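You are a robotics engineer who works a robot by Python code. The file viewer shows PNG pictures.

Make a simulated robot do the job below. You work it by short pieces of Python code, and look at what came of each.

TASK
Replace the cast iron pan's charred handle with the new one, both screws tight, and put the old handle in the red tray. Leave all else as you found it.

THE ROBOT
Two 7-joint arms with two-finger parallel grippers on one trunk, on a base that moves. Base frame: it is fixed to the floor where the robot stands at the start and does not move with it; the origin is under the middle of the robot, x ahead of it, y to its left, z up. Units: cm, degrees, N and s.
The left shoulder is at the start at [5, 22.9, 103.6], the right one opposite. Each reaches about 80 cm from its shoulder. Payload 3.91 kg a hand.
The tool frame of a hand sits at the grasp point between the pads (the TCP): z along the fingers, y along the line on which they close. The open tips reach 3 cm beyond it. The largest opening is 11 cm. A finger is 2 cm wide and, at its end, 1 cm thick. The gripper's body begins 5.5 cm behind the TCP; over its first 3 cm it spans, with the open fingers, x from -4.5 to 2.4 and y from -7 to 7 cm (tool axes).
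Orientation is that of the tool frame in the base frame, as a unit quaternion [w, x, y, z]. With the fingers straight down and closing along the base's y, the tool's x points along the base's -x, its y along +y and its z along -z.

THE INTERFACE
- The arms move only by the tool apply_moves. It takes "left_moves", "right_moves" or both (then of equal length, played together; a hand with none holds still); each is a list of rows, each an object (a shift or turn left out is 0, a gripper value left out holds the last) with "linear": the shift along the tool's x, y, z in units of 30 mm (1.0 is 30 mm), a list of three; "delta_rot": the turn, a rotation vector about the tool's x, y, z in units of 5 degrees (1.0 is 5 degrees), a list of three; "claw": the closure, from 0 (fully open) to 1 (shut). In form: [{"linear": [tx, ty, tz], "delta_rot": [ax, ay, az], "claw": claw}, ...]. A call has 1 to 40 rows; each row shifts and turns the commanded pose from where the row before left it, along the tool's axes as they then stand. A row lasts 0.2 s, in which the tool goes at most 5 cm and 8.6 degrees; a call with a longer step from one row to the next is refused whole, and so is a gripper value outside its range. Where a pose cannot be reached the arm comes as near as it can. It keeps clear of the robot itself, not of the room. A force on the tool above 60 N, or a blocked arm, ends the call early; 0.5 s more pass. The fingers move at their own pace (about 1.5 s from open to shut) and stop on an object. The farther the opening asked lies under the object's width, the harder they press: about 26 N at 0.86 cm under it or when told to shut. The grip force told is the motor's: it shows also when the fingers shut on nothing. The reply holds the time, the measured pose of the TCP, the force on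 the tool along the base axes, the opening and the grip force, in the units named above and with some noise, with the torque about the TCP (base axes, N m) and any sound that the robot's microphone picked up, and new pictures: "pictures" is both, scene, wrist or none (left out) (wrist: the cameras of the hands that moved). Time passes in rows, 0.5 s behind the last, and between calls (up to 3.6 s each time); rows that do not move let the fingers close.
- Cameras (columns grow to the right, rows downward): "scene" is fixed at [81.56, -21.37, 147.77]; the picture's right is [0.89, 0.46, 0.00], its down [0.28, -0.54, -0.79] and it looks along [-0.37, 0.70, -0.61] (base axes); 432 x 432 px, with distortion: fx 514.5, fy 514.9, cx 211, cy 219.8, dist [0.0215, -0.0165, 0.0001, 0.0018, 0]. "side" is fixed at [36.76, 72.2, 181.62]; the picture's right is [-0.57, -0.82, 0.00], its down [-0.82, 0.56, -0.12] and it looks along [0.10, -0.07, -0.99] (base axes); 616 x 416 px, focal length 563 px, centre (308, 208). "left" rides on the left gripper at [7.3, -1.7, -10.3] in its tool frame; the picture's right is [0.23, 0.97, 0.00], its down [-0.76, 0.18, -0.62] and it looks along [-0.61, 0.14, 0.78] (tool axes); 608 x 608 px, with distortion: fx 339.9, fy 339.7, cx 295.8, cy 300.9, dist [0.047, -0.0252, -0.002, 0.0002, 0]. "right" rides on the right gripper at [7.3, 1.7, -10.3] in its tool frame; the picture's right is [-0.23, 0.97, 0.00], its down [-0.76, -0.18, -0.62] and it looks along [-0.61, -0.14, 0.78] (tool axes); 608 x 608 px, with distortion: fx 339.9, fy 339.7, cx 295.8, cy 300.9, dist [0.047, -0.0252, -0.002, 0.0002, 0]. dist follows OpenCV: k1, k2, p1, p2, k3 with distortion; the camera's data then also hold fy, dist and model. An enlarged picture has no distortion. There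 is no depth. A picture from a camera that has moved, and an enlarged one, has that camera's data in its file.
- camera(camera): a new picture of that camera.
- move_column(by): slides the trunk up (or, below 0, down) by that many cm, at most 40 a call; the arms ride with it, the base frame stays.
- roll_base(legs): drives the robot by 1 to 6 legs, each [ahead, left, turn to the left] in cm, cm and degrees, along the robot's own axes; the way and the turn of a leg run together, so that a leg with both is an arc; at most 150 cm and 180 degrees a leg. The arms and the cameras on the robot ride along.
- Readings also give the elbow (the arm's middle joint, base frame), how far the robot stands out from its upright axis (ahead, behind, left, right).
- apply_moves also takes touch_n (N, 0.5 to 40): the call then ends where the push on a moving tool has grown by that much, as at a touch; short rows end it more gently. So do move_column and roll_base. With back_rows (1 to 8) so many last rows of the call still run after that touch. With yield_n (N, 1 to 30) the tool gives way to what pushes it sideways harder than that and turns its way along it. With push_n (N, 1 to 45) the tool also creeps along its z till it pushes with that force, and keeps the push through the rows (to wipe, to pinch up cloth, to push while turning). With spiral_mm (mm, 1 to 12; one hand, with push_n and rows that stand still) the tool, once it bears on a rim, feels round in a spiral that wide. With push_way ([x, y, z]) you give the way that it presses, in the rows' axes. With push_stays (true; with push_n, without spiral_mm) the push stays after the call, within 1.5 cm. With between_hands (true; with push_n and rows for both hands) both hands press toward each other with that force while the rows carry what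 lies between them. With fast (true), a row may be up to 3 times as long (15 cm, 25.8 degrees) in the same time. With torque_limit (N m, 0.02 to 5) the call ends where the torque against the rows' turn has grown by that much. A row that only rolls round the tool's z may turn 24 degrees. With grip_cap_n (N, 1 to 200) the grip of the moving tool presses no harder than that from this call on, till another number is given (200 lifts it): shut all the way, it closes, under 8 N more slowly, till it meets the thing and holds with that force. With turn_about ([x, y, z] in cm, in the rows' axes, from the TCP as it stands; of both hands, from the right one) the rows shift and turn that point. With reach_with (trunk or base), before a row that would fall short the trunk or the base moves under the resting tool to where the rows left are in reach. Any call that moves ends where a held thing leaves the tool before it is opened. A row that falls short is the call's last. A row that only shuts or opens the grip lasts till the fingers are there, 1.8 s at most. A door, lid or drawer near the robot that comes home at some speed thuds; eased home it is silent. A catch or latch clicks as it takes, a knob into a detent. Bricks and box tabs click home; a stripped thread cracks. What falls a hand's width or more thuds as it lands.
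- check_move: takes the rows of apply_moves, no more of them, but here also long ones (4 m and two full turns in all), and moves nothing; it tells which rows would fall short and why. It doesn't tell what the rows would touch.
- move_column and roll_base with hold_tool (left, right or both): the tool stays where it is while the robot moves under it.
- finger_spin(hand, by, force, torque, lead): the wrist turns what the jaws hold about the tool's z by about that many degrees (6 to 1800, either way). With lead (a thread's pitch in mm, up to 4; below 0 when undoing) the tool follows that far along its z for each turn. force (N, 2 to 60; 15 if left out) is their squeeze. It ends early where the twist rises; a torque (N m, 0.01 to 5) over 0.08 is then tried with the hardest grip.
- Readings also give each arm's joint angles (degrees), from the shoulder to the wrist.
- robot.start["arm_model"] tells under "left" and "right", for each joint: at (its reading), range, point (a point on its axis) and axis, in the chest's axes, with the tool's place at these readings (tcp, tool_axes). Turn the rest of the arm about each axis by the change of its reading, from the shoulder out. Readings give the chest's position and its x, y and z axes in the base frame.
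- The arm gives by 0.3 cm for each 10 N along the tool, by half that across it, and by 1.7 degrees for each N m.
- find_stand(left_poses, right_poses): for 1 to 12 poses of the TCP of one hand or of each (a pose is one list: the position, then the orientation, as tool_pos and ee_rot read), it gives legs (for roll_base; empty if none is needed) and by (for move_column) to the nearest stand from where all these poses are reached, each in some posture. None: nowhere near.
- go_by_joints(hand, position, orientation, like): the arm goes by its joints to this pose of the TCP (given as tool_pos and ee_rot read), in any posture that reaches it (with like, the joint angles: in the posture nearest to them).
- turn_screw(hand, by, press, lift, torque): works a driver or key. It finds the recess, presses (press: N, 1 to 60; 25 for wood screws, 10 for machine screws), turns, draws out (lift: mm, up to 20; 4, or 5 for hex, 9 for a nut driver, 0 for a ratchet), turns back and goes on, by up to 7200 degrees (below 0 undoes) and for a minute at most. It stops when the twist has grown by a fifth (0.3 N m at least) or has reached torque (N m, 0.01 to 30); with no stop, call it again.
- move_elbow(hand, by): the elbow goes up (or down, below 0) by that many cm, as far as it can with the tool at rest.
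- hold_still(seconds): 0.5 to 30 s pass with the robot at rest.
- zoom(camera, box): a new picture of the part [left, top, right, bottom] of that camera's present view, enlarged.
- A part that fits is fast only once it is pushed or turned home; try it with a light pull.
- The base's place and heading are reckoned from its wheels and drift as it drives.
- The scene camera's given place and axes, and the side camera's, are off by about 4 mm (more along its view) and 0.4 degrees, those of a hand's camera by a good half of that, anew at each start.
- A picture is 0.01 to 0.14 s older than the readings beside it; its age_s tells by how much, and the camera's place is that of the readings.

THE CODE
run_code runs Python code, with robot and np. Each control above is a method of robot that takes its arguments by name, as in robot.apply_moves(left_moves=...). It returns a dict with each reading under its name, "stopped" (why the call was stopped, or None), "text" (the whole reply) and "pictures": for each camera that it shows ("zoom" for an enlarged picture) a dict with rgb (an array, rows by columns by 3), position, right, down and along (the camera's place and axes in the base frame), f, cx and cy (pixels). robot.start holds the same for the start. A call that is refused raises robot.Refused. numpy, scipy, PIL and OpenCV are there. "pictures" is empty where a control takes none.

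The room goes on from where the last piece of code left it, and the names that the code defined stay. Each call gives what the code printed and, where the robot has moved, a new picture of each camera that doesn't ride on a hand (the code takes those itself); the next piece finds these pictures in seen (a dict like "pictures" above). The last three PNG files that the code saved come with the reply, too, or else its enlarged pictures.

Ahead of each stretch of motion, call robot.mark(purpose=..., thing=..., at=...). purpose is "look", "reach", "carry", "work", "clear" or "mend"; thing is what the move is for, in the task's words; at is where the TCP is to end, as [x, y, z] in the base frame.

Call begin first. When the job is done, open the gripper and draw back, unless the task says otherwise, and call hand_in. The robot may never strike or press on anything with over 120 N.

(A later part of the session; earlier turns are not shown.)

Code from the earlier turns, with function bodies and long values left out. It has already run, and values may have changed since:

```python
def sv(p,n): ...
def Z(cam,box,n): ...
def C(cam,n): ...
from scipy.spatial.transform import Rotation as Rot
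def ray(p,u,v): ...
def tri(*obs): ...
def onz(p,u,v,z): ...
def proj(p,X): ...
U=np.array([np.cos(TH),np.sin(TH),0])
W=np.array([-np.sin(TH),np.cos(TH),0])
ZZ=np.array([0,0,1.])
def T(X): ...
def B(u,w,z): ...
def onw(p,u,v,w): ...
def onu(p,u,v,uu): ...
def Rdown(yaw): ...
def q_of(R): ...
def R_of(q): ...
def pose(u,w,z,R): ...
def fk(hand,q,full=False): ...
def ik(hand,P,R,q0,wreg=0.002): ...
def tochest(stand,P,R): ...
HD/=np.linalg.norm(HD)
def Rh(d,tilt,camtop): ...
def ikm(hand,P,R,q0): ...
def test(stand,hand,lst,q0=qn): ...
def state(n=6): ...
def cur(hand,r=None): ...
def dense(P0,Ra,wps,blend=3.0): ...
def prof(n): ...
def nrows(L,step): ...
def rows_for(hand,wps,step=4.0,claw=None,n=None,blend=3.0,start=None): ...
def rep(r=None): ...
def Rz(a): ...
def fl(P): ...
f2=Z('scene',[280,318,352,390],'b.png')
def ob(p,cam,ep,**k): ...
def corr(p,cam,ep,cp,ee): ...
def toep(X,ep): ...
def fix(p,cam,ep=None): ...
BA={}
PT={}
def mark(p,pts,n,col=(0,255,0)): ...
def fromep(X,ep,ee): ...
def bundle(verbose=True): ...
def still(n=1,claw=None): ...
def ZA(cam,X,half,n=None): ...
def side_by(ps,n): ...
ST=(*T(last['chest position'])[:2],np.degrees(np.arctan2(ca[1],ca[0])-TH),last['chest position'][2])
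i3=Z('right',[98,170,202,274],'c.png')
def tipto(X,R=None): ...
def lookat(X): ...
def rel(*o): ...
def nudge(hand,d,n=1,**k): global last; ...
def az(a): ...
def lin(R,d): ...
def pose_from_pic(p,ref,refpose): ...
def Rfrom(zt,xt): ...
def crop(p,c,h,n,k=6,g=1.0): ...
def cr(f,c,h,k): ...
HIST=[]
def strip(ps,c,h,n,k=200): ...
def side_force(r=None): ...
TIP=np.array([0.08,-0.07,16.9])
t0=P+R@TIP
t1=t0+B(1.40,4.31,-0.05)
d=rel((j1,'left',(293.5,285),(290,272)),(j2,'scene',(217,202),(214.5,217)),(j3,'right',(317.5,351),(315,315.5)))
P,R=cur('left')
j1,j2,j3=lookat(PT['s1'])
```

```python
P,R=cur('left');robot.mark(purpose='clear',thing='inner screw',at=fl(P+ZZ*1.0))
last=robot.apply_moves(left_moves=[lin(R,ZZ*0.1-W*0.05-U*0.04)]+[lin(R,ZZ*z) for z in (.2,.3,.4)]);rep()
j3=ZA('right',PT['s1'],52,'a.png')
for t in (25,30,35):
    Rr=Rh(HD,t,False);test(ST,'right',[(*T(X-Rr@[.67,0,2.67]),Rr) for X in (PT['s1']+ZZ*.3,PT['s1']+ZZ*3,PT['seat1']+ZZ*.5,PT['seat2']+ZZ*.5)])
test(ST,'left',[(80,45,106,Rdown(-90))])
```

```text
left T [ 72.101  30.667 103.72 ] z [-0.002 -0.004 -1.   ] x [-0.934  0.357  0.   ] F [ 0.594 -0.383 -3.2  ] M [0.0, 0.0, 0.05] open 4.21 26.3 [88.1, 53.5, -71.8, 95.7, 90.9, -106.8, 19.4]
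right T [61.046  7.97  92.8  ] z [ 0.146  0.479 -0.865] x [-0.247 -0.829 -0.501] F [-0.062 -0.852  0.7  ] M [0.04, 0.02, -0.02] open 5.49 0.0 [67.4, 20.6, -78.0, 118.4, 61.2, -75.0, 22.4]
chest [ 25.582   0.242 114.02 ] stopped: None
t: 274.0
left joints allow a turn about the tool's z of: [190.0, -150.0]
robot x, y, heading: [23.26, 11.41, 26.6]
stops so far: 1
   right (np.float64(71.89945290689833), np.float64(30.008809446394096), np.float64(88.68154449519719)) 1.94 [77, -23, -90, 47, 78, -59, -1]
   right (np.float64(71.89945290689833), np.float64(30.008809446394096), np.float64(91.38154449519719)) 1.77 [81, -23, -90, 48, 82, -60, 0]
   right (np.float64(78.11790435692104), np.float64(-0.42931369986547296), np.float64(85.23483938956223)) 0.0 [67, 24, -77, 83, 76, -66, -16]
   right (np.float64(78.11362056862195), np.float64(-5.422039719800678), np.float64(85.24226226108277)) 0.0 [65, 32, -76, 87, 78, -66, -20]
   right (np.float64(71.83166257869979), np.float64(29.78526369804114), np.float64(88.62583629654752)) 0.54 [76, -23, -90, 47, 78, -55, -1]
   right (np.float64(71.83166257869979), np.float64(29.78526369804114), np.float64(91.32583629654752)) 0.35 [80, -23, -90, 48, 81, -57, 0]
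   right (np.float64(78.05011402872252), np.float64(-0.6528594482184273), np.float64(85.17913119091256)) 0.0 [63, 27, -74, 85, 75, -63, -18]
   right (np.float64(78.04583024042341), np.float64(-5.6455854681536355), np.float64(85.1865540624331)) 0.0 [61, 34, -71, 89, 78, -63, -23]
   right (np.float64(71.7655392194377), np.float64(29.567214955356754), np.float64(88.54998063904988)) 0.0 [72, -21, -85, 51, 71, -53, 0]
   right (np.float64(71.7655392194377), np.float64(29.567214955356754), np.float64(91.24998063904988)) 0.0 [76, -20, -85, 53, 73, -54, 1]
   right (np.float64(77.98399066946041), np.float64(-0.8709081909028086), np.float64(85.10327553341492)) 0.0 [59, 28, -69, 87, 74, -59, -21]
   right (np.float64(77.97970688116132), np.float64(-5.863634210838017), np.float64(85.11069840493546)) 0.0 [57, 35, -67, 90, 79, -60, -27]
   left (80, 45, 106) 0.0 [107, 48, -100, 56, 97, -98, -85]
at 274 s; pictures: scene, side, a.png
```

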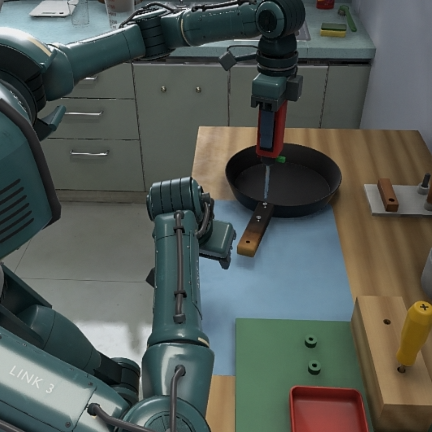

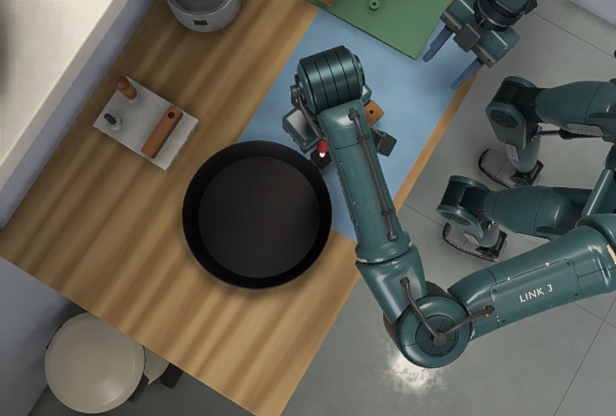

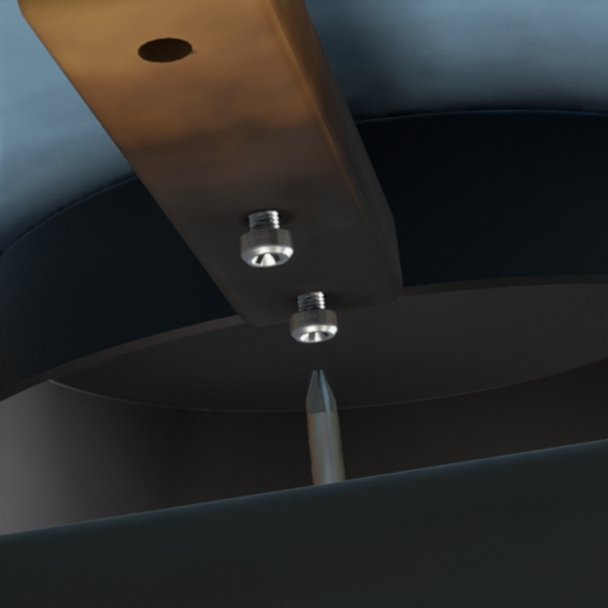

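```python
RS=Rh(HD,36,False);HEAD=np.array([0.62,0,2.66])
def headto(X,R=None): R=RS if R is None else R;return (np.array(X)-R@HEAD,R)
H2=B(70.55,26.05,85.98)
P,R=cur('left');wl=[(P+ZZ*2.5,R),(B(80,45,106),Rdown(-90))]
rl=rows_for('left',wl,step=3.8,blend=2);rr=rows_for('right',[headto(H2+ZZ*3.5-HD*1.5),headto(H2+ZZ*1.3)],n=len(rl),claw=0.79,blend=1.5)
print(len(rl),robot.check_move(left_moves=rl,right_moves=rr)['text'])
robot.mark(purpose='reach',thing='outer screw',at=fl(headto(H2)[0]))
last=robot.apply_moves(left_moves=rl,right_moves=rr);rep()
def look3(X,half=52):
    a=ZA('left',X,half,'a.png');b=ZA('side',X,35,'b.png');c=ZA('right',X,half+20,'c.png');HIST.append((a,b,c));return a,b,c
o1,o2,o3=look3(H2+ZZ*0.5+HD*1.5)
```

```text
13 every row is in reach
left T [ 79.919  44.815 106.25 ] z [-0.002  0.006 -1.   ] x [0.004 1.    0.006] F [-0.405  0.076 -3.1  ] M [0.03, 0.01, -0.04] open 4.21 25.5 [99.0, 48.2, -82.6, 56.2, 86.9, -105.2, -84.2]
right T [70.573 24.832 89.85 ] z [ 0.167  0.561 -0.811] x [-0.237 -0.775 -0.585] F [-0.587  0.16   0.   ] M [-0.02, 0.01, 0.04] open 2.31 0.0 [67.5, -9.1, -77.9, 70.7, 60.7, -60.7, 5.3]
chest [ 25.578   0.354 113.86 ] stopped: None
t: 277.0
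left joints allow a turn about the tool's z of: [80.0, -250.0]
right joints allow a turn about the tool's z of: [170.0, -180.0]
robot x, y, heading: [23.27, 11.41, 26.6]
stops so far: 1
at 277 s; pictures: scene, side, a.png, b.png, c.png
```

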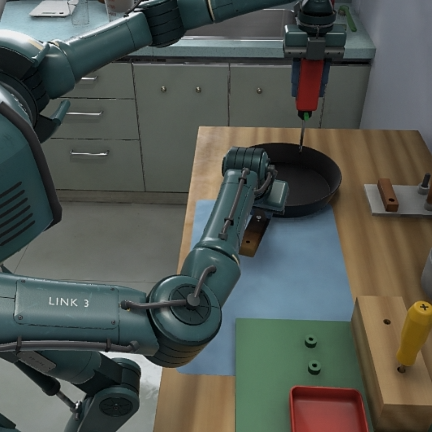

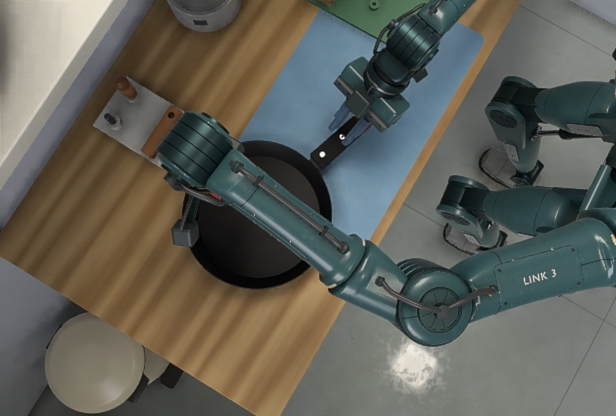

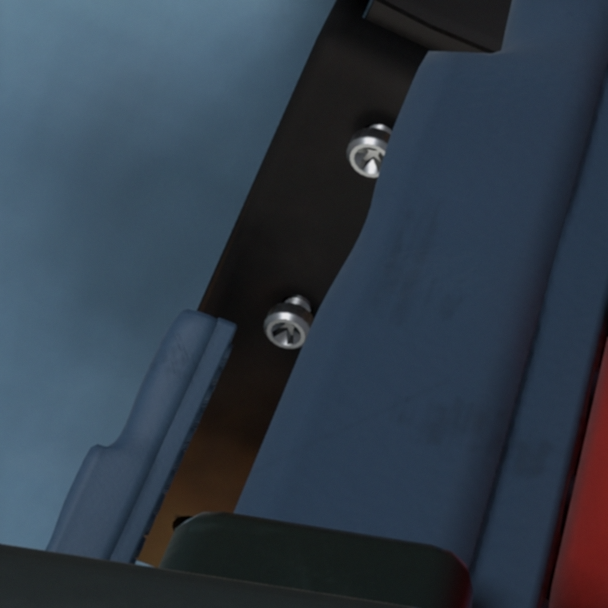

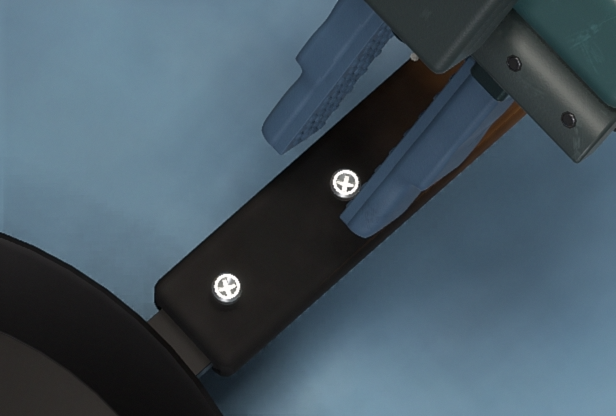

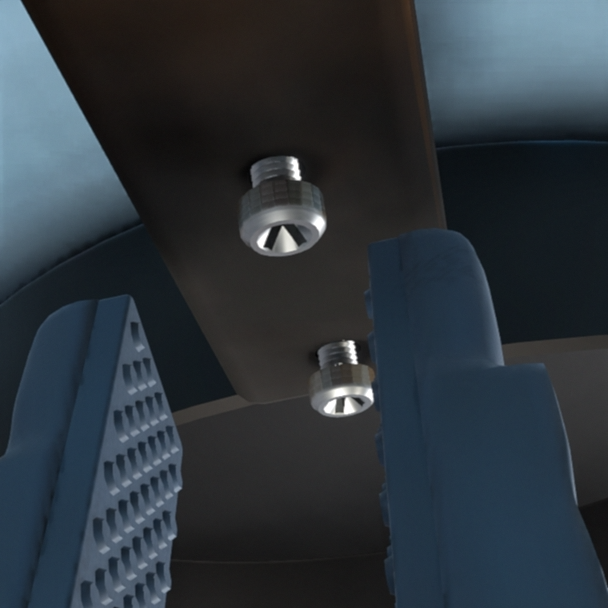

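```python
P,R=cur('right');g=last['right_opening']/2
d=rel((o1,'left',(287,331),(237,323)),(o2,'side',(345.5,182.5),(280,155)),(o3,'right',(284,237),(182,447)))
print('head top in tool (by corner)',R.T@d+[-1,-g,3])
X=tri((fix(o1,'left'),287,331),(fix(o2,'side'),345.5,182.5),(fix(o3,'right'),284,237))[0];print('by pose',R.T@(X-P))
o3f=fix(o3,'right');print([proj(o3f,P+R@np.array(v)) for v in ([1,-g,3],[1,g,3],[-1,-g,3])], proj(o3f,X))
X1=tri((fix(o1,'left'),371,160),(fix(o2,'side'),227,287),(fix(o3,'right'),344,404));print(T(X1[0]),X1[1],R.T@(X1[0]-P))
def onplane(p,u,v,X0,n): o,dd=ray(p,u,v);return o+dd*((X0-o)@n)/(dd@n)
for n,px in dict(top=(284,237),hole=(276,164),headL=(238,232),headR=(327,219),headbotL=(239,204),shankL=(251,172),shankR=(301,165)).items(): print(n,T(onplane(o3f,*px,X,HD)))
```

```text
a [70.55  26.297 86.217] [0.172, 0.165, 0.09] b [71.612 27.164 87.98 ] [1.703, 0.866, 0.846] a-b [-1.062 -0.867 -1.763]
head top in tool (by corner) [ 0.956 -0.396  3.766]
by pose [0.996 0.435 3.764]
[array([133.315, 292.941]), array([355.315, 245.732]), array([186.532, 453.397])] [285.749 228.397]
[71.987 30.726 86.226] [0.156, 0.149, 0.074] [-2.784  0.346  6.481]
top [70.58  26.288 86.312]
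hole [70.551 26.297 85.443]
headL [71.034 26.151 86.138]
headR [70.126 26.426 86.214]
headbotL [70.984 26.166 85.815]
shankL [70.816 26.216 85.471]
shankR [70.301 26.373 85.521]
at 277 s; pictures: none, as the robot has not moved
```

```python
def tl(v): return {'linear':[float(x)/3 for x in v]}
def steps(v,fr=(.35,.35,.2,.1)): return [tl(np.array(v)*f) for f in fr]
last=robot.apply_moves(right_moves=steps([0.45,0.39,1.21]),touch_n=5);rep()
o1,o2,o3=look3(H2+ZZ*0.3+HD*0.5)
```

```text
left T [ 79.925  44.757 106.23 ] z [-0.002  0.003 -1.   ] x [0.002 1.    0.003] F [-0.412  0.3   -3.6  ] M [-0.01, -0.01, 0.0] open 4.21 25.9 [99.0, 48.2, -82.6, 56.2, 86.9, -105.2, -84.0]
right T [69.918 25.441 88.7  ] z [ 0.17   0.56  -0.811] x [-0.237 -0.776 -0.585] F [ 0.545 -0.251 -0.6  ] M [0.02, -0.03, -0.01] open 2.31 0.0 [66.4, -9.9, -78.7, 69.9, 59.5, -59.7, 5.8]
chest [ 25.569   0.358 113.86 ] stopped: None
t: 278.1
right joints allow a turn about the tool's z of: [160.0, -180.0]
robot x, y, heading: [23.26, 11.41, 26.6]
stops so far: 1
at 278 s; pictures: scene, side, a.png, b.png, c.png
```

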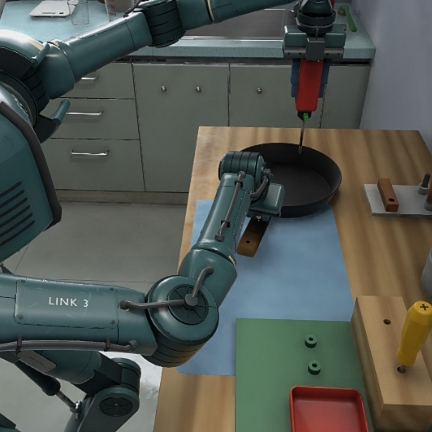

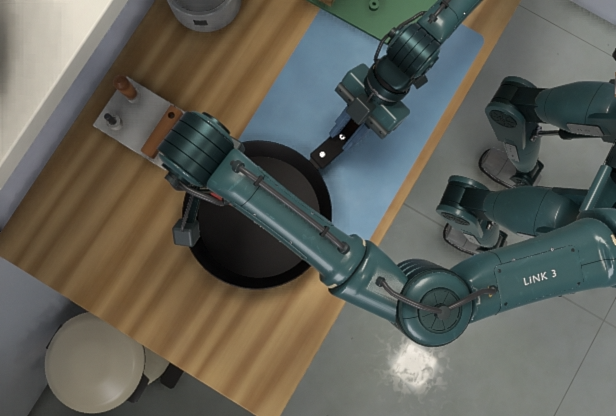

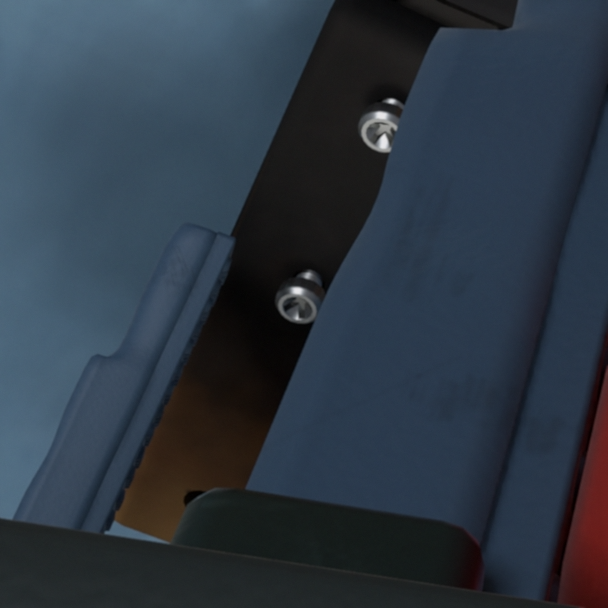

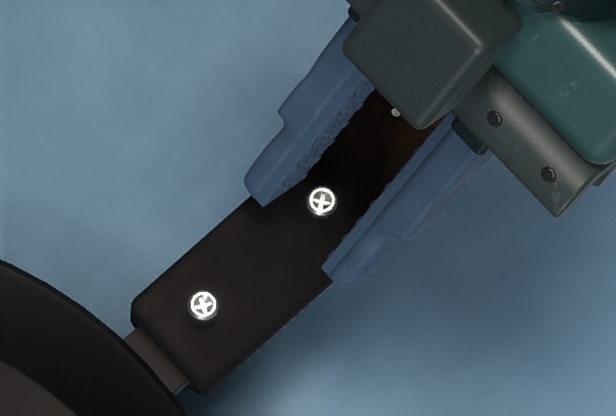

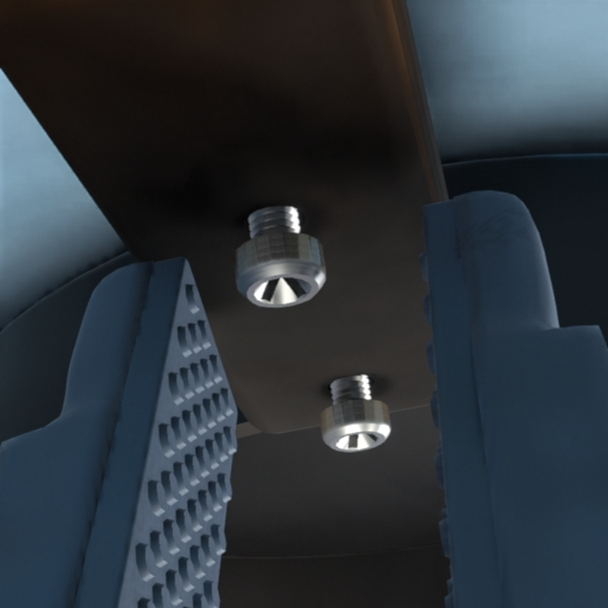

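```python
P,R=cur('right');o3f=fix(o3,'right')
X,e=tri((fix(o1,'left'),298,307),(fix(o2,'side'),322,200),(o3f,283,290));h=R.T@(X-P);print(T(X),e,h)
X=onplane(o3f,283,290,X,HD);h=R.T@(X-ZZ*0.19-P)-[0,0.05,0];print(T(X),h)
CMD={'right':(P,RS),'left':cur('left')}
def go(hand,wps,step=4.0,claw=None,n=None,blend=3.0,extra=[],**k):
    global last
    rows=rows_for(hand,wps,step=step,claw=claw,n=n,blend=blend,start=CMD[hand])+extra
    last=robot.apply_moves(**{hand+'_moves':rows},**k)
    CMD[hand]=(np.array(wps[-1][0],float),wps[-1][1]) if not last['stopped'] else cur(hand)
    P,R=cur(hand);print(hand,'at',T(P),'off',T(P-CMD[hand][0]),'rot off',T(np.degrees(Rot.from_matrix(R@CMD[hand][1].T).as_rotvec())),'F',T(last[hand+'_wrist_force']),'M',T(last[hand+'_moment']),'open',last[hand+'_opening'],last[hand+'_grip_force'],'stop',last['stopped'],[l for l in last['text'].split('\n') if 'heard' in l or 'short' in l],last['t'])
dv=np.array([0,h[1],0])+R.T@(HD*((R@(h-HEAD))@HD));print(dv)
go('right',[(P+R@dv,RS)],n=2,extra=still(1,1.0),grip_cap_n=12)
o1,o2,o3=look3(H2+ZZ*0.3+HD*0.5)
```

```text
[70.603 26.209 86.172] [0.167, 0.127, 0.163] [ 0.723 -0.433  2.596]
[70.738 26.167 86.253] [ 0.786 -0.625  2.684]
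[ 0.098 -0.625 -0.071]
right at [70.59  25.132 88.46 ] off [ 0.109 -0.011 -0.24 ] rot off [0.209 0.342 0.139] F [-3.996  0.407  0.2  ] M [-0.006  0.058  0.08 ] open 0.81 16.3 stop None [] 280.0
at 280 s; pictures: scene, side, a.png, b.png, c.png
```

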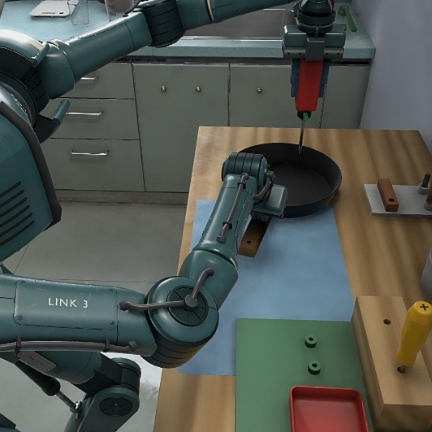

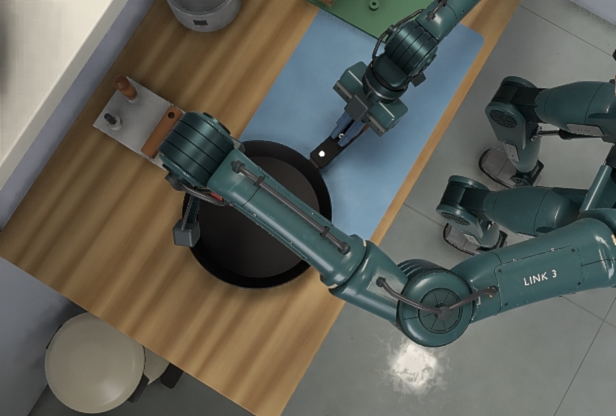

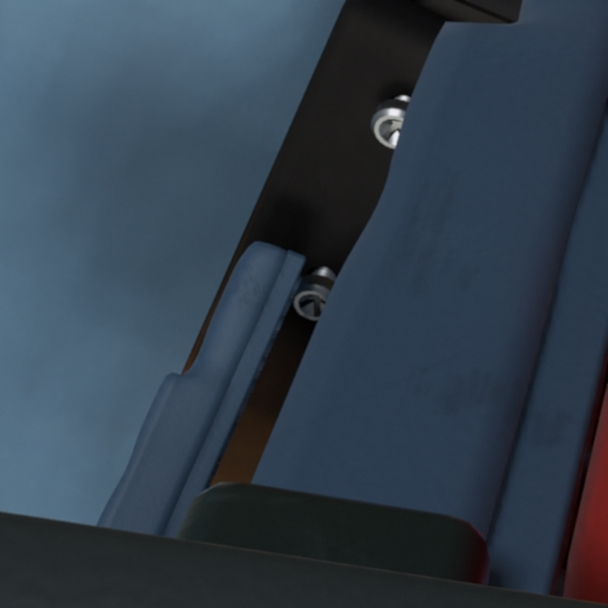

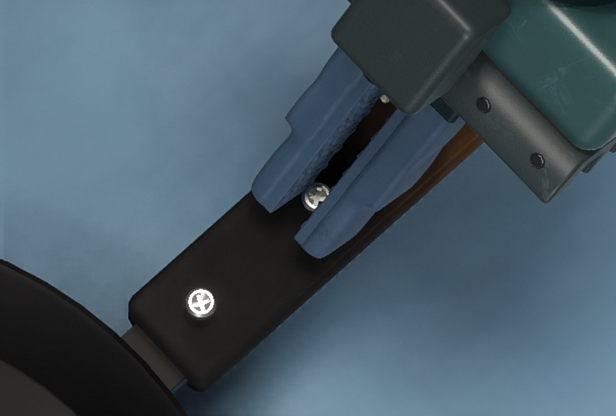

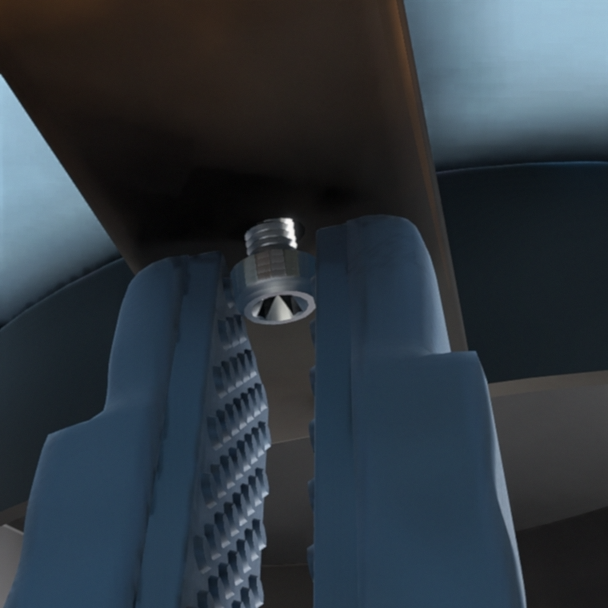

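```python
P,R=CMD['right'];P1=P+R[:,1]*0.2;robot.mark(purpose='carry',thing='outer screw',at=fl(P1+ZZ*2.0))
go('right',[(P1+ZZ*0.1,RS),(P1+ZZ*2.0,RS)],step=0.45,blend=0.1,extra=still(2))
o1,o2,o3=look3(H2+ZZ*1.0)
```

```text
right at [70.516 25.21  90.51 ] off [ 0.227  0.009 -0.19 ] rot off [-0.059  0.141 -0.039] F [ 0.231 -0.216  0.7  ] M [-0.014  0.017  0.03 ] open 0.8 16.8 stop None [] 281.9
at 282 s; pictures: scene, side, a.png, b.png, c.png
```

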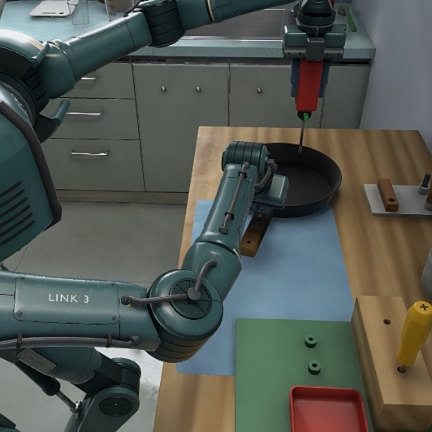

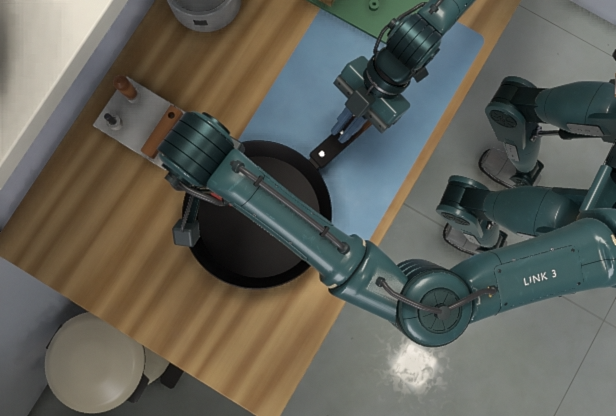

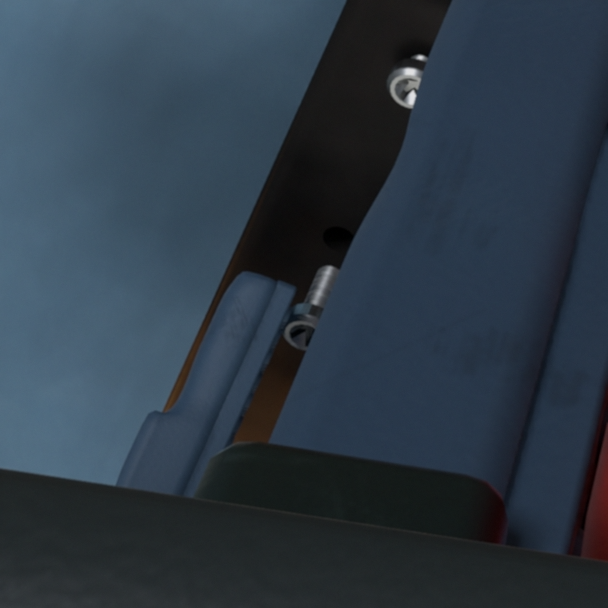

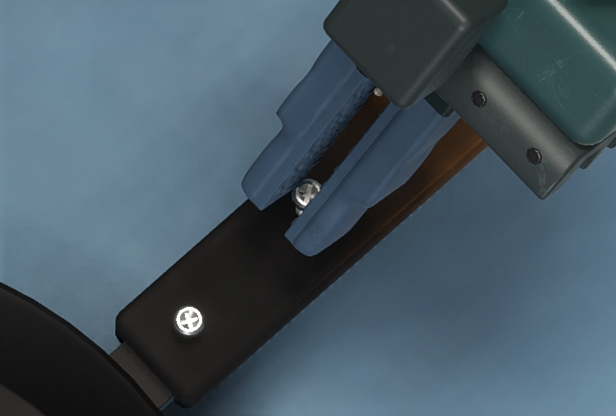

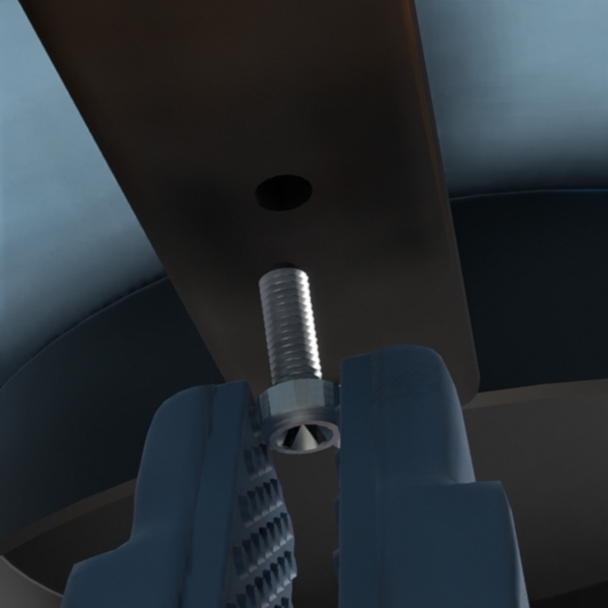

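```python
P,R=cur('right')
d=rel((o1,'left',(330,270),(302,336)),(o3,'right',(285,273),(305,437)))
Xh=tri((fix(o1,'left'),302,336),(fix(o2,'side'),307,192),(fix(o3,'right'),305,437));print(T(Xh[0]),Xh[1],R.T@(Xh[0]-P))
o3f=fix(o3,'right');Xh2=onplane(o3f,305,437,Xh[0],HD);print(R.T@(Xh2-P))
Xt=onplane(o3f,285,273,Xh[0]+d,HD);STIP=R.T@(Xt-P);print('tip',STIP,T(Xt-Xh2))
print('hole',T(tri((fix(o1,'left'),339,238),(o3f,284,193))[0]))
RSS=Rh(HD,36,False)
def stipto(X,R=None): R=RS if R is None else R;return (np.array(X)-R@STIP,R)
wp=[(P+ZZ*1.0-HD*1.0,RS),stipto(B(76,8,88)),stipto(PT['seat2']+ZZ*2.5),stipto(PT['seat2']+ZZ*0.7)]
robot.mark(purpose='carry',thing='outer screw to its seat',at=fl(stipto(PT['seat2']-ZZ*0.9)[0]))
go('right',wp,step=3.0,blend=2.0,extra=still(2))
def look2(X,half=72):
    b=ZA('scene',X,36,'b.png');c=ZA('right',X,half,'c.png');HIST.append((b,c));return b,c
o2,o3=look2(PT['seat2']+ZZ*0.7)
```

```text
a [70.885 26.448 86.294] [0.015, 0.015] b [70.888 26.391 88.217] [0.018, 0.018] a-b [-0.003  0.057 -1.922]
[70.833 26.185 88.23 ] [0.167, 0.167, 0.085] [ 0.507 -0.024  2.448]
[ 0.452 -0.003  2.372]
tip [1.518 0.015 3.936] [-0.006  0.058 -1.892]
hole [70.795 26.486 85.337]
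right at [78.025 -6.015 86.56 ] off [ 0.061 -0.048 -0.256] rot off [ 0.018  0.056 -0.138] F [ 0.133  0.049 -0.5  ] M [0.017 0.014 0.03 ] open 0.8 16.4 stop None [] 285.2
at 285 s; pictures: scene, side, b.png, c.png
```

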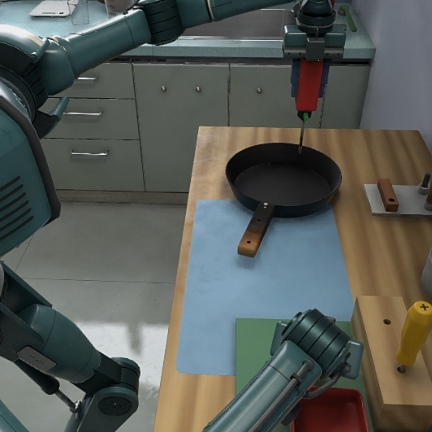

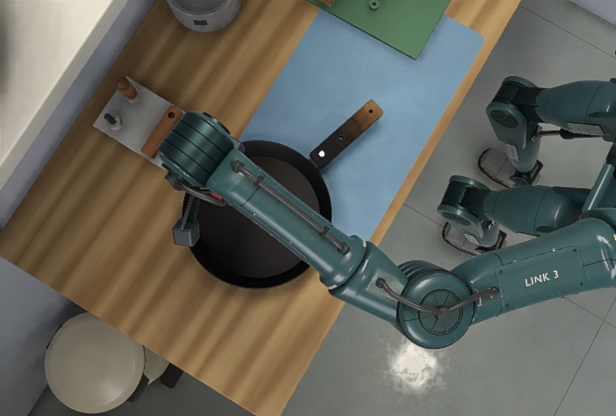

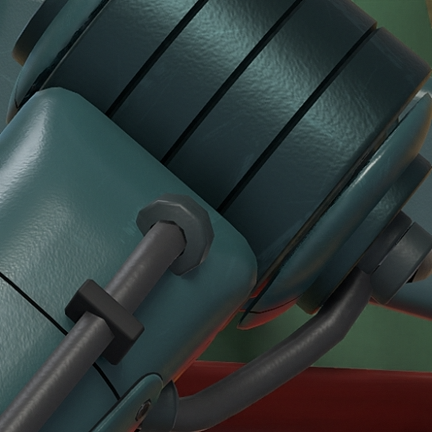

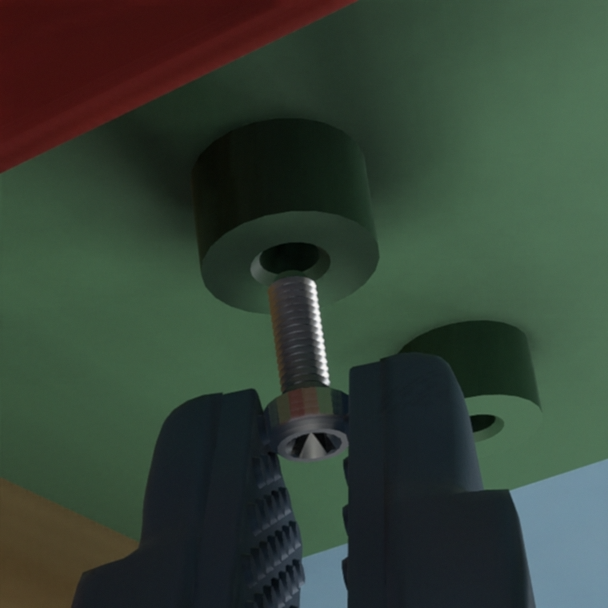

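```python
a1,a2,a3=HIST[-2];Pp=B(70.516,25.21,90.51);a2f=fix(a2,'side');a3f=fix(a3,'right')
cm=Pp+RS@np.array([-1,0,3.]);off=np.array([273,223])-proj(a2f,cm);print('side px off',off)
Xh,e=tri((a2f,*(np.array([307,192])-off)),(a3f,305,437));print('head top',RS.T@(Xh-Pp),e)
HT=RS.T@(onplane(a3f,305,437,Xh,HD)-Pp);STIP=RS.T@(onplane(a3f,285,273,Xh+HD*0.04,HD)-Pp);print(HT,STIP,np.linalg.norm(HT-STIP))
def rng_from_width(p,l,r,D):
    o,a=ray(p,*l);_,b=ray(p,*r);return D/2/np.sin(np.arccos(a@b)/2)
i3f=fix(i3,'right');print('seat dia',[np.linalg.norm(PT[s]-i3f['position'])/rng_from_width(i3f,l,r,1) for s,l,r in (('seat2',(101,241),(247,263)),('seat1',(379,395),(501,405)))])
f2f=fix(f2,'scene');print(np.linalg.norm(PT['seat2']-f2f['position'])/rng_from_width(f2f,(171,281),(247,286),1))
o3f=fix(o3,'right');P,R=cur('right');o,dd=ray(o3f,290.5,262)
print('by size',T(o+dd*rng_from_width(o3f,(201,275),(379,250),1.8)),'by z',T(onz(o3f,290.5,262,82.04)),'PT',T(PT['seat2']),'tip',T(P+R@STIP),proj(o3f,P+R@STIP))
print('head range by size',rng_from_width(a3f,(260,408),(339,396),0.85),np.linalg.norm(Xh-a3f['position']))
```

```text
side px off [ 7.057 -6.631]
head top [ 0.39  -0.036  2.493] [0.018, 0.018]
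[ 0.391 -0.018  2.495] [1.477 0.006 4.056] 1.9020337473311535
seat dia [np.float64(1.8994813545407345), np.float64(1.902049327150728)]
1.884669669466954
by size [78.105 -5.48  82.605] by z [78.48 -4.69 82.04] PT [78.265 -4.923 82.039] tip [78.363 -4.874 82.41 ] [295.487 280.842]
head range by size 15.622446514234927 14.641218253187159
at 285 s; pictures: none, as the robot has not moved
```

```python
P,R=CMD['right'];P1=P+HD*0.1-ZZ*0.15
go('right',[(P1,RS),(P1-ZZ*1.2,RS)],step=0.35,blend=0.1,touch_n=5)
o3=ZA('right',PT['seat2']+ZZ*0.3,72,'c.png')
```

```text
right at [77.965 -5.811 85.32 ] off [-0.029  0.06  -0.146] rot off [ 0.018  0.056 -0.138] F [ 0.091 -0.042  0.6  ] M [-0.022 -0.023 -0.02 ] open 0.8 15.9 stop None [] 286.7
at 287 s; pictures: scene, side, c.png
```

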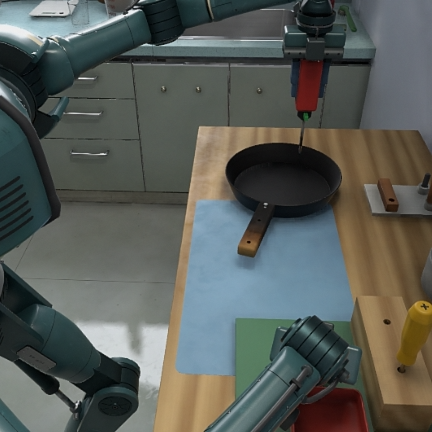

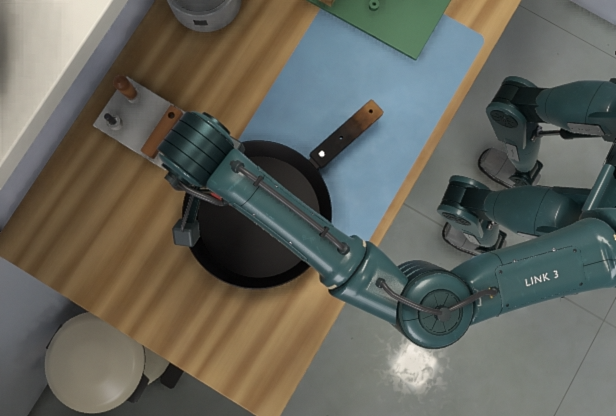

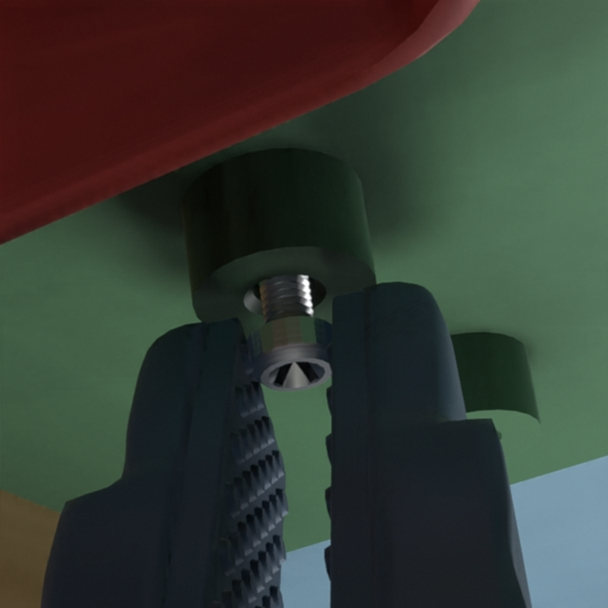

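```python
SEATCMD={2:CMD['right'][0].copy()};P,R=CMD['right']
robot.mark(purpose='clear',thing='outer screw',at=fl(P+ZZ*2))
last=robot.apply_moves(right_moves=still(1,0.8));print(last['right_opening'])
s2seat=ZA('right',PT['seat2']+ZZ*0.3,72,'d.png')
G1=B(71.78,29.62,88.75)
robot.mark(purpose='reach',thing='inner screw',at=fl(G1))
go('right',[(P+ZZ*3.5,RS),(G1+ZZ*3.2-HD*3,RS),(G1+ZZ*1.1,RS)],step=3.0,blend=1.8,extra=still(3));print(last['right_joint angles'])
H1=B(72.1,30.75,86.1)
o1,o2,o3=look3(H1+ZZ*0.5);sv(s2seat,'a.png')
```

```text
2.23
right at [71.736 29.514 89.69 ] off [-0.044 -0.106 -0.16 ] rot off [-0.059  0.141 -0.039] F [ 0.405 -0.076 -0.2  ] M [-0.006  0.036 -0.01 ] open 2.23 0.1 stop None [] 291.2
[68.4, -19.9, -77.2, 53.0, 62.7, -57.1, -1.5]
at 291 s; pictures: scene, side, b.png, c.png, a.png
```

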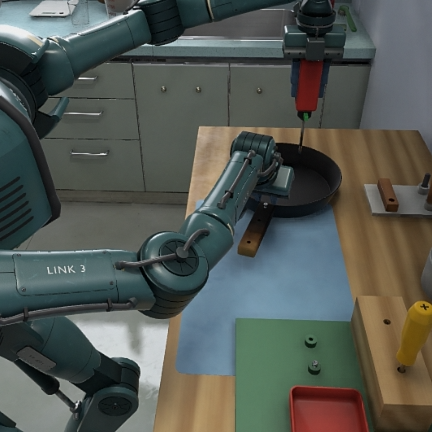

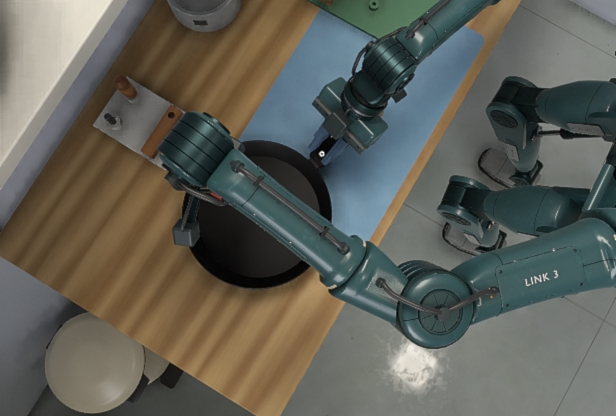

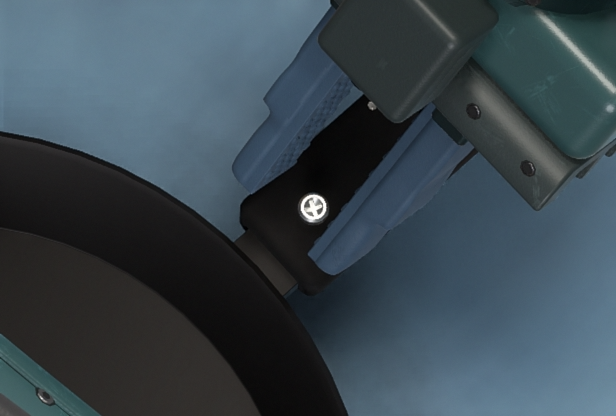

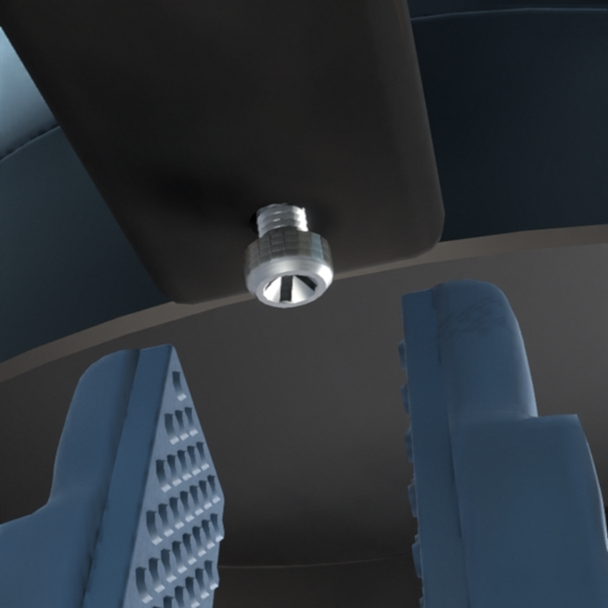

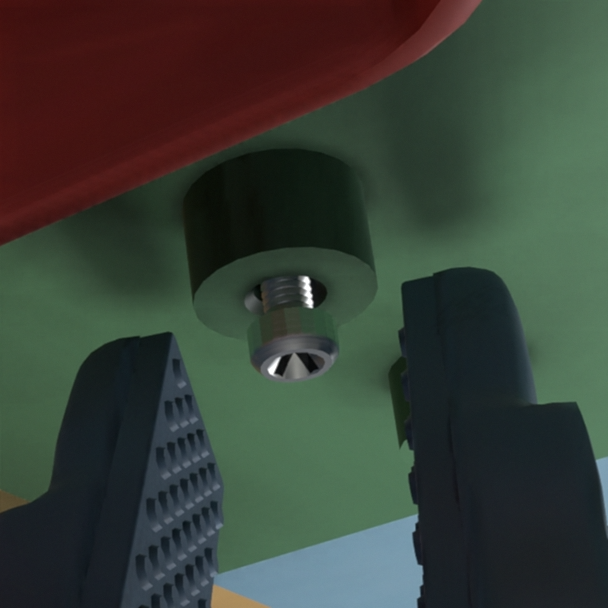

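```python
def head_in_tool(o2,o3,mid,hs,hr):
    P,R=cur('right');a2f=fix(o2,'side');a3f=fix(o3,'right');off=np.array(mid)-proj(a2f,P+R@np.array([-1,0,3.]))
    X,e=tri((a2f,*(np.array(hs)-off)),(a3f,*hr));X=onplane(a3f,*hr,X,HD);print(off,e,T(X),R.T@(X-P));return R.T@(X-P)
h=head_in_tool(o2,o3,(279,223),(314,207),(291,290));dv=RS@(h-HT)+ZZ*0.05;print(T(dv))
assert np.linalg.norm(dv[:2])<0.5 and -1.5<dv[2]<-0.8
P,R=CMD['right']
go('right',[(P+dv,RS)],n=4,extra=still(1)+still(1,1.0))
o3a=ZA('right',H1,72,'a.png')
```

```text
[ 1.68  -7.054] [0.122, 0.122] [72.201 30.688 86.413] [ 0.903 -0.11   3.392]
[ 0.121  0.082 -0.977]
right at [71.779 29.726 88.88 ] off [-0.122  0.023  0.007] rot off [0.385 0.302 0.064] F [-3.211  3.788 -0.2  ] M [0.077 0.096 0.07 ] open 0.8 19.0 stop None [] 293.5
at 294 s; pictures: scene, side, a.png
```

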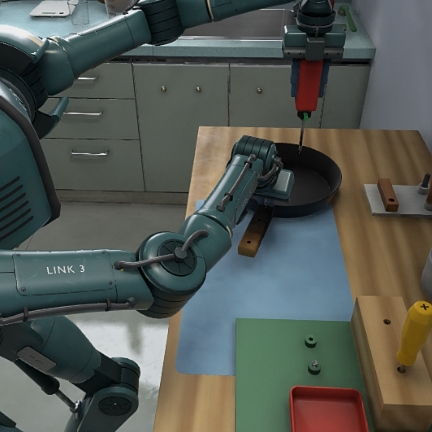

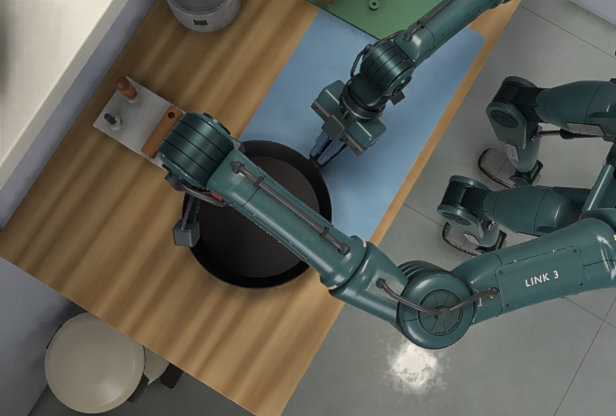

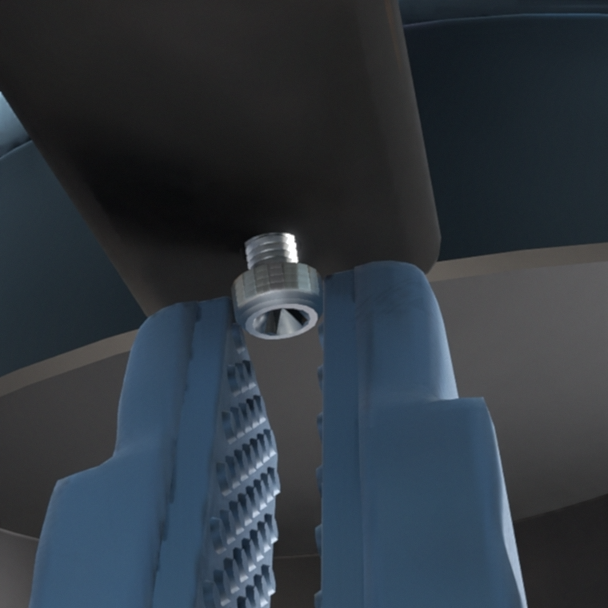

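```python
o2=ZA('side',H1,35,'b.png');P,R=cur('right');o3f=fix(o3a,'right')
o,dd=ray(o3f,282,320);print(R.T@(onz(o3f,282,320,86.28)-P),R.T@(onplane(o3f,282,320,B(72.15,30.7,0),HD)-P))
P,R=CMD['right'];P1=P-ZZ*0.24+RS[:,1]*0.1+HD*0.03
robot.mark(purpose='mend',thing='inner screw',at=fl(P1))
last=robot.apply_moves(right_moves=still(1,0.86))
go('right',[(P1,RS)],n=2,extra=still(1)+still(1,1.0))
o3a=ZA('right',H1,72,'a.png');o2=ZA('side',H1,35,'b.png')
```

```text
[ 0.726 -0.275  2.69 ] [ 0.709 -0.28   2.724]
right at [71.865 29.818 88.52 ] off [ 0.051  0.058 -0.113] rot off [-0.024  0.234 -0.347] F [-2.32   1.177 -0.9  ] M [0.016 0.059 0.02 ] open 0.81 17.6 stop None [] 295.8
at 296 s; pictures: scene, side, a.png, b.png
```

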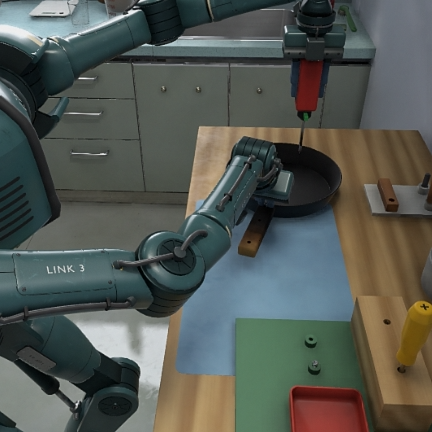

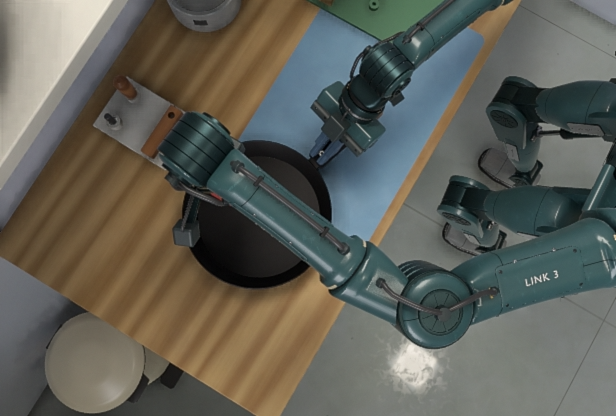

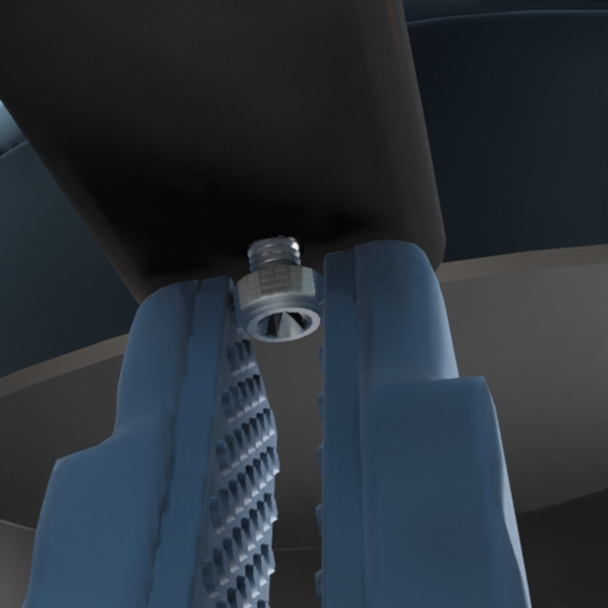

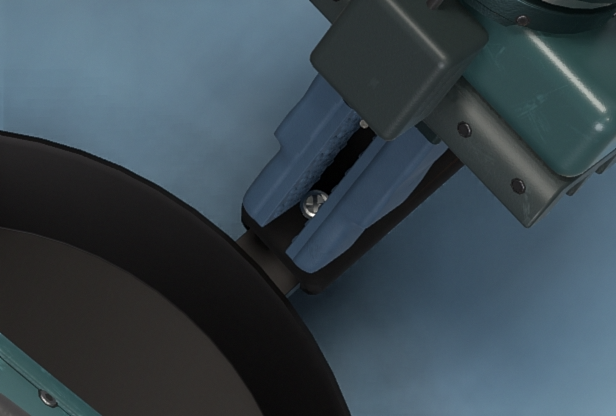

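```python
def camtool(p,cam):
    s=1 if cam=='right' else -1
    q=dict(p);q.update(position=np.array([7.3,1.7*s,-10.3]),right=np.array([-0.2262*s,0.9741,0]),down=np.array([-0.7617,-0.1769*s,-0.6233]),along=np.array([-0.6072,-0.1410*s,0.7820]))
    return corr(q,cam,0,BA['cp'],BA['ee'])
print('old grip',onplane(camtool(a3,'right'),305,437,HT,RS.T@HD),'new',onplane(camtool(o3a,'right'),284,323,HT,RS.T@HD))
P,R=CMD['right'];P1=P+R[:,1]*0.1;robot.mark(purpose='carry',thing='inner screw to its seat',at=fl(SEATCMD[2]+W*5))
go('right',[(P1+ZZ*0.1,RS),(P1+ZZ*2.0,RS)],step=0.5,blend=0.1)
o1,o2,o3=look3(H1+ZZ*1.0)
```

```text
old grip [ 0.422 -0.073  2.536] new [ 0.488 -0.102  2.628]
right at [71.933 29.798 90.58 ] off [ 0.215  0.009 -0.053] rot off [ 0.021  0.135 -0.373] F [0.133 0.049 0.4  ] M [-0.004 -0.009 -0.01 ] open 0.8 16.9 stop None [] 297.3
at 297 s; pictures: scene, side, a.png, b.png, c.png
```

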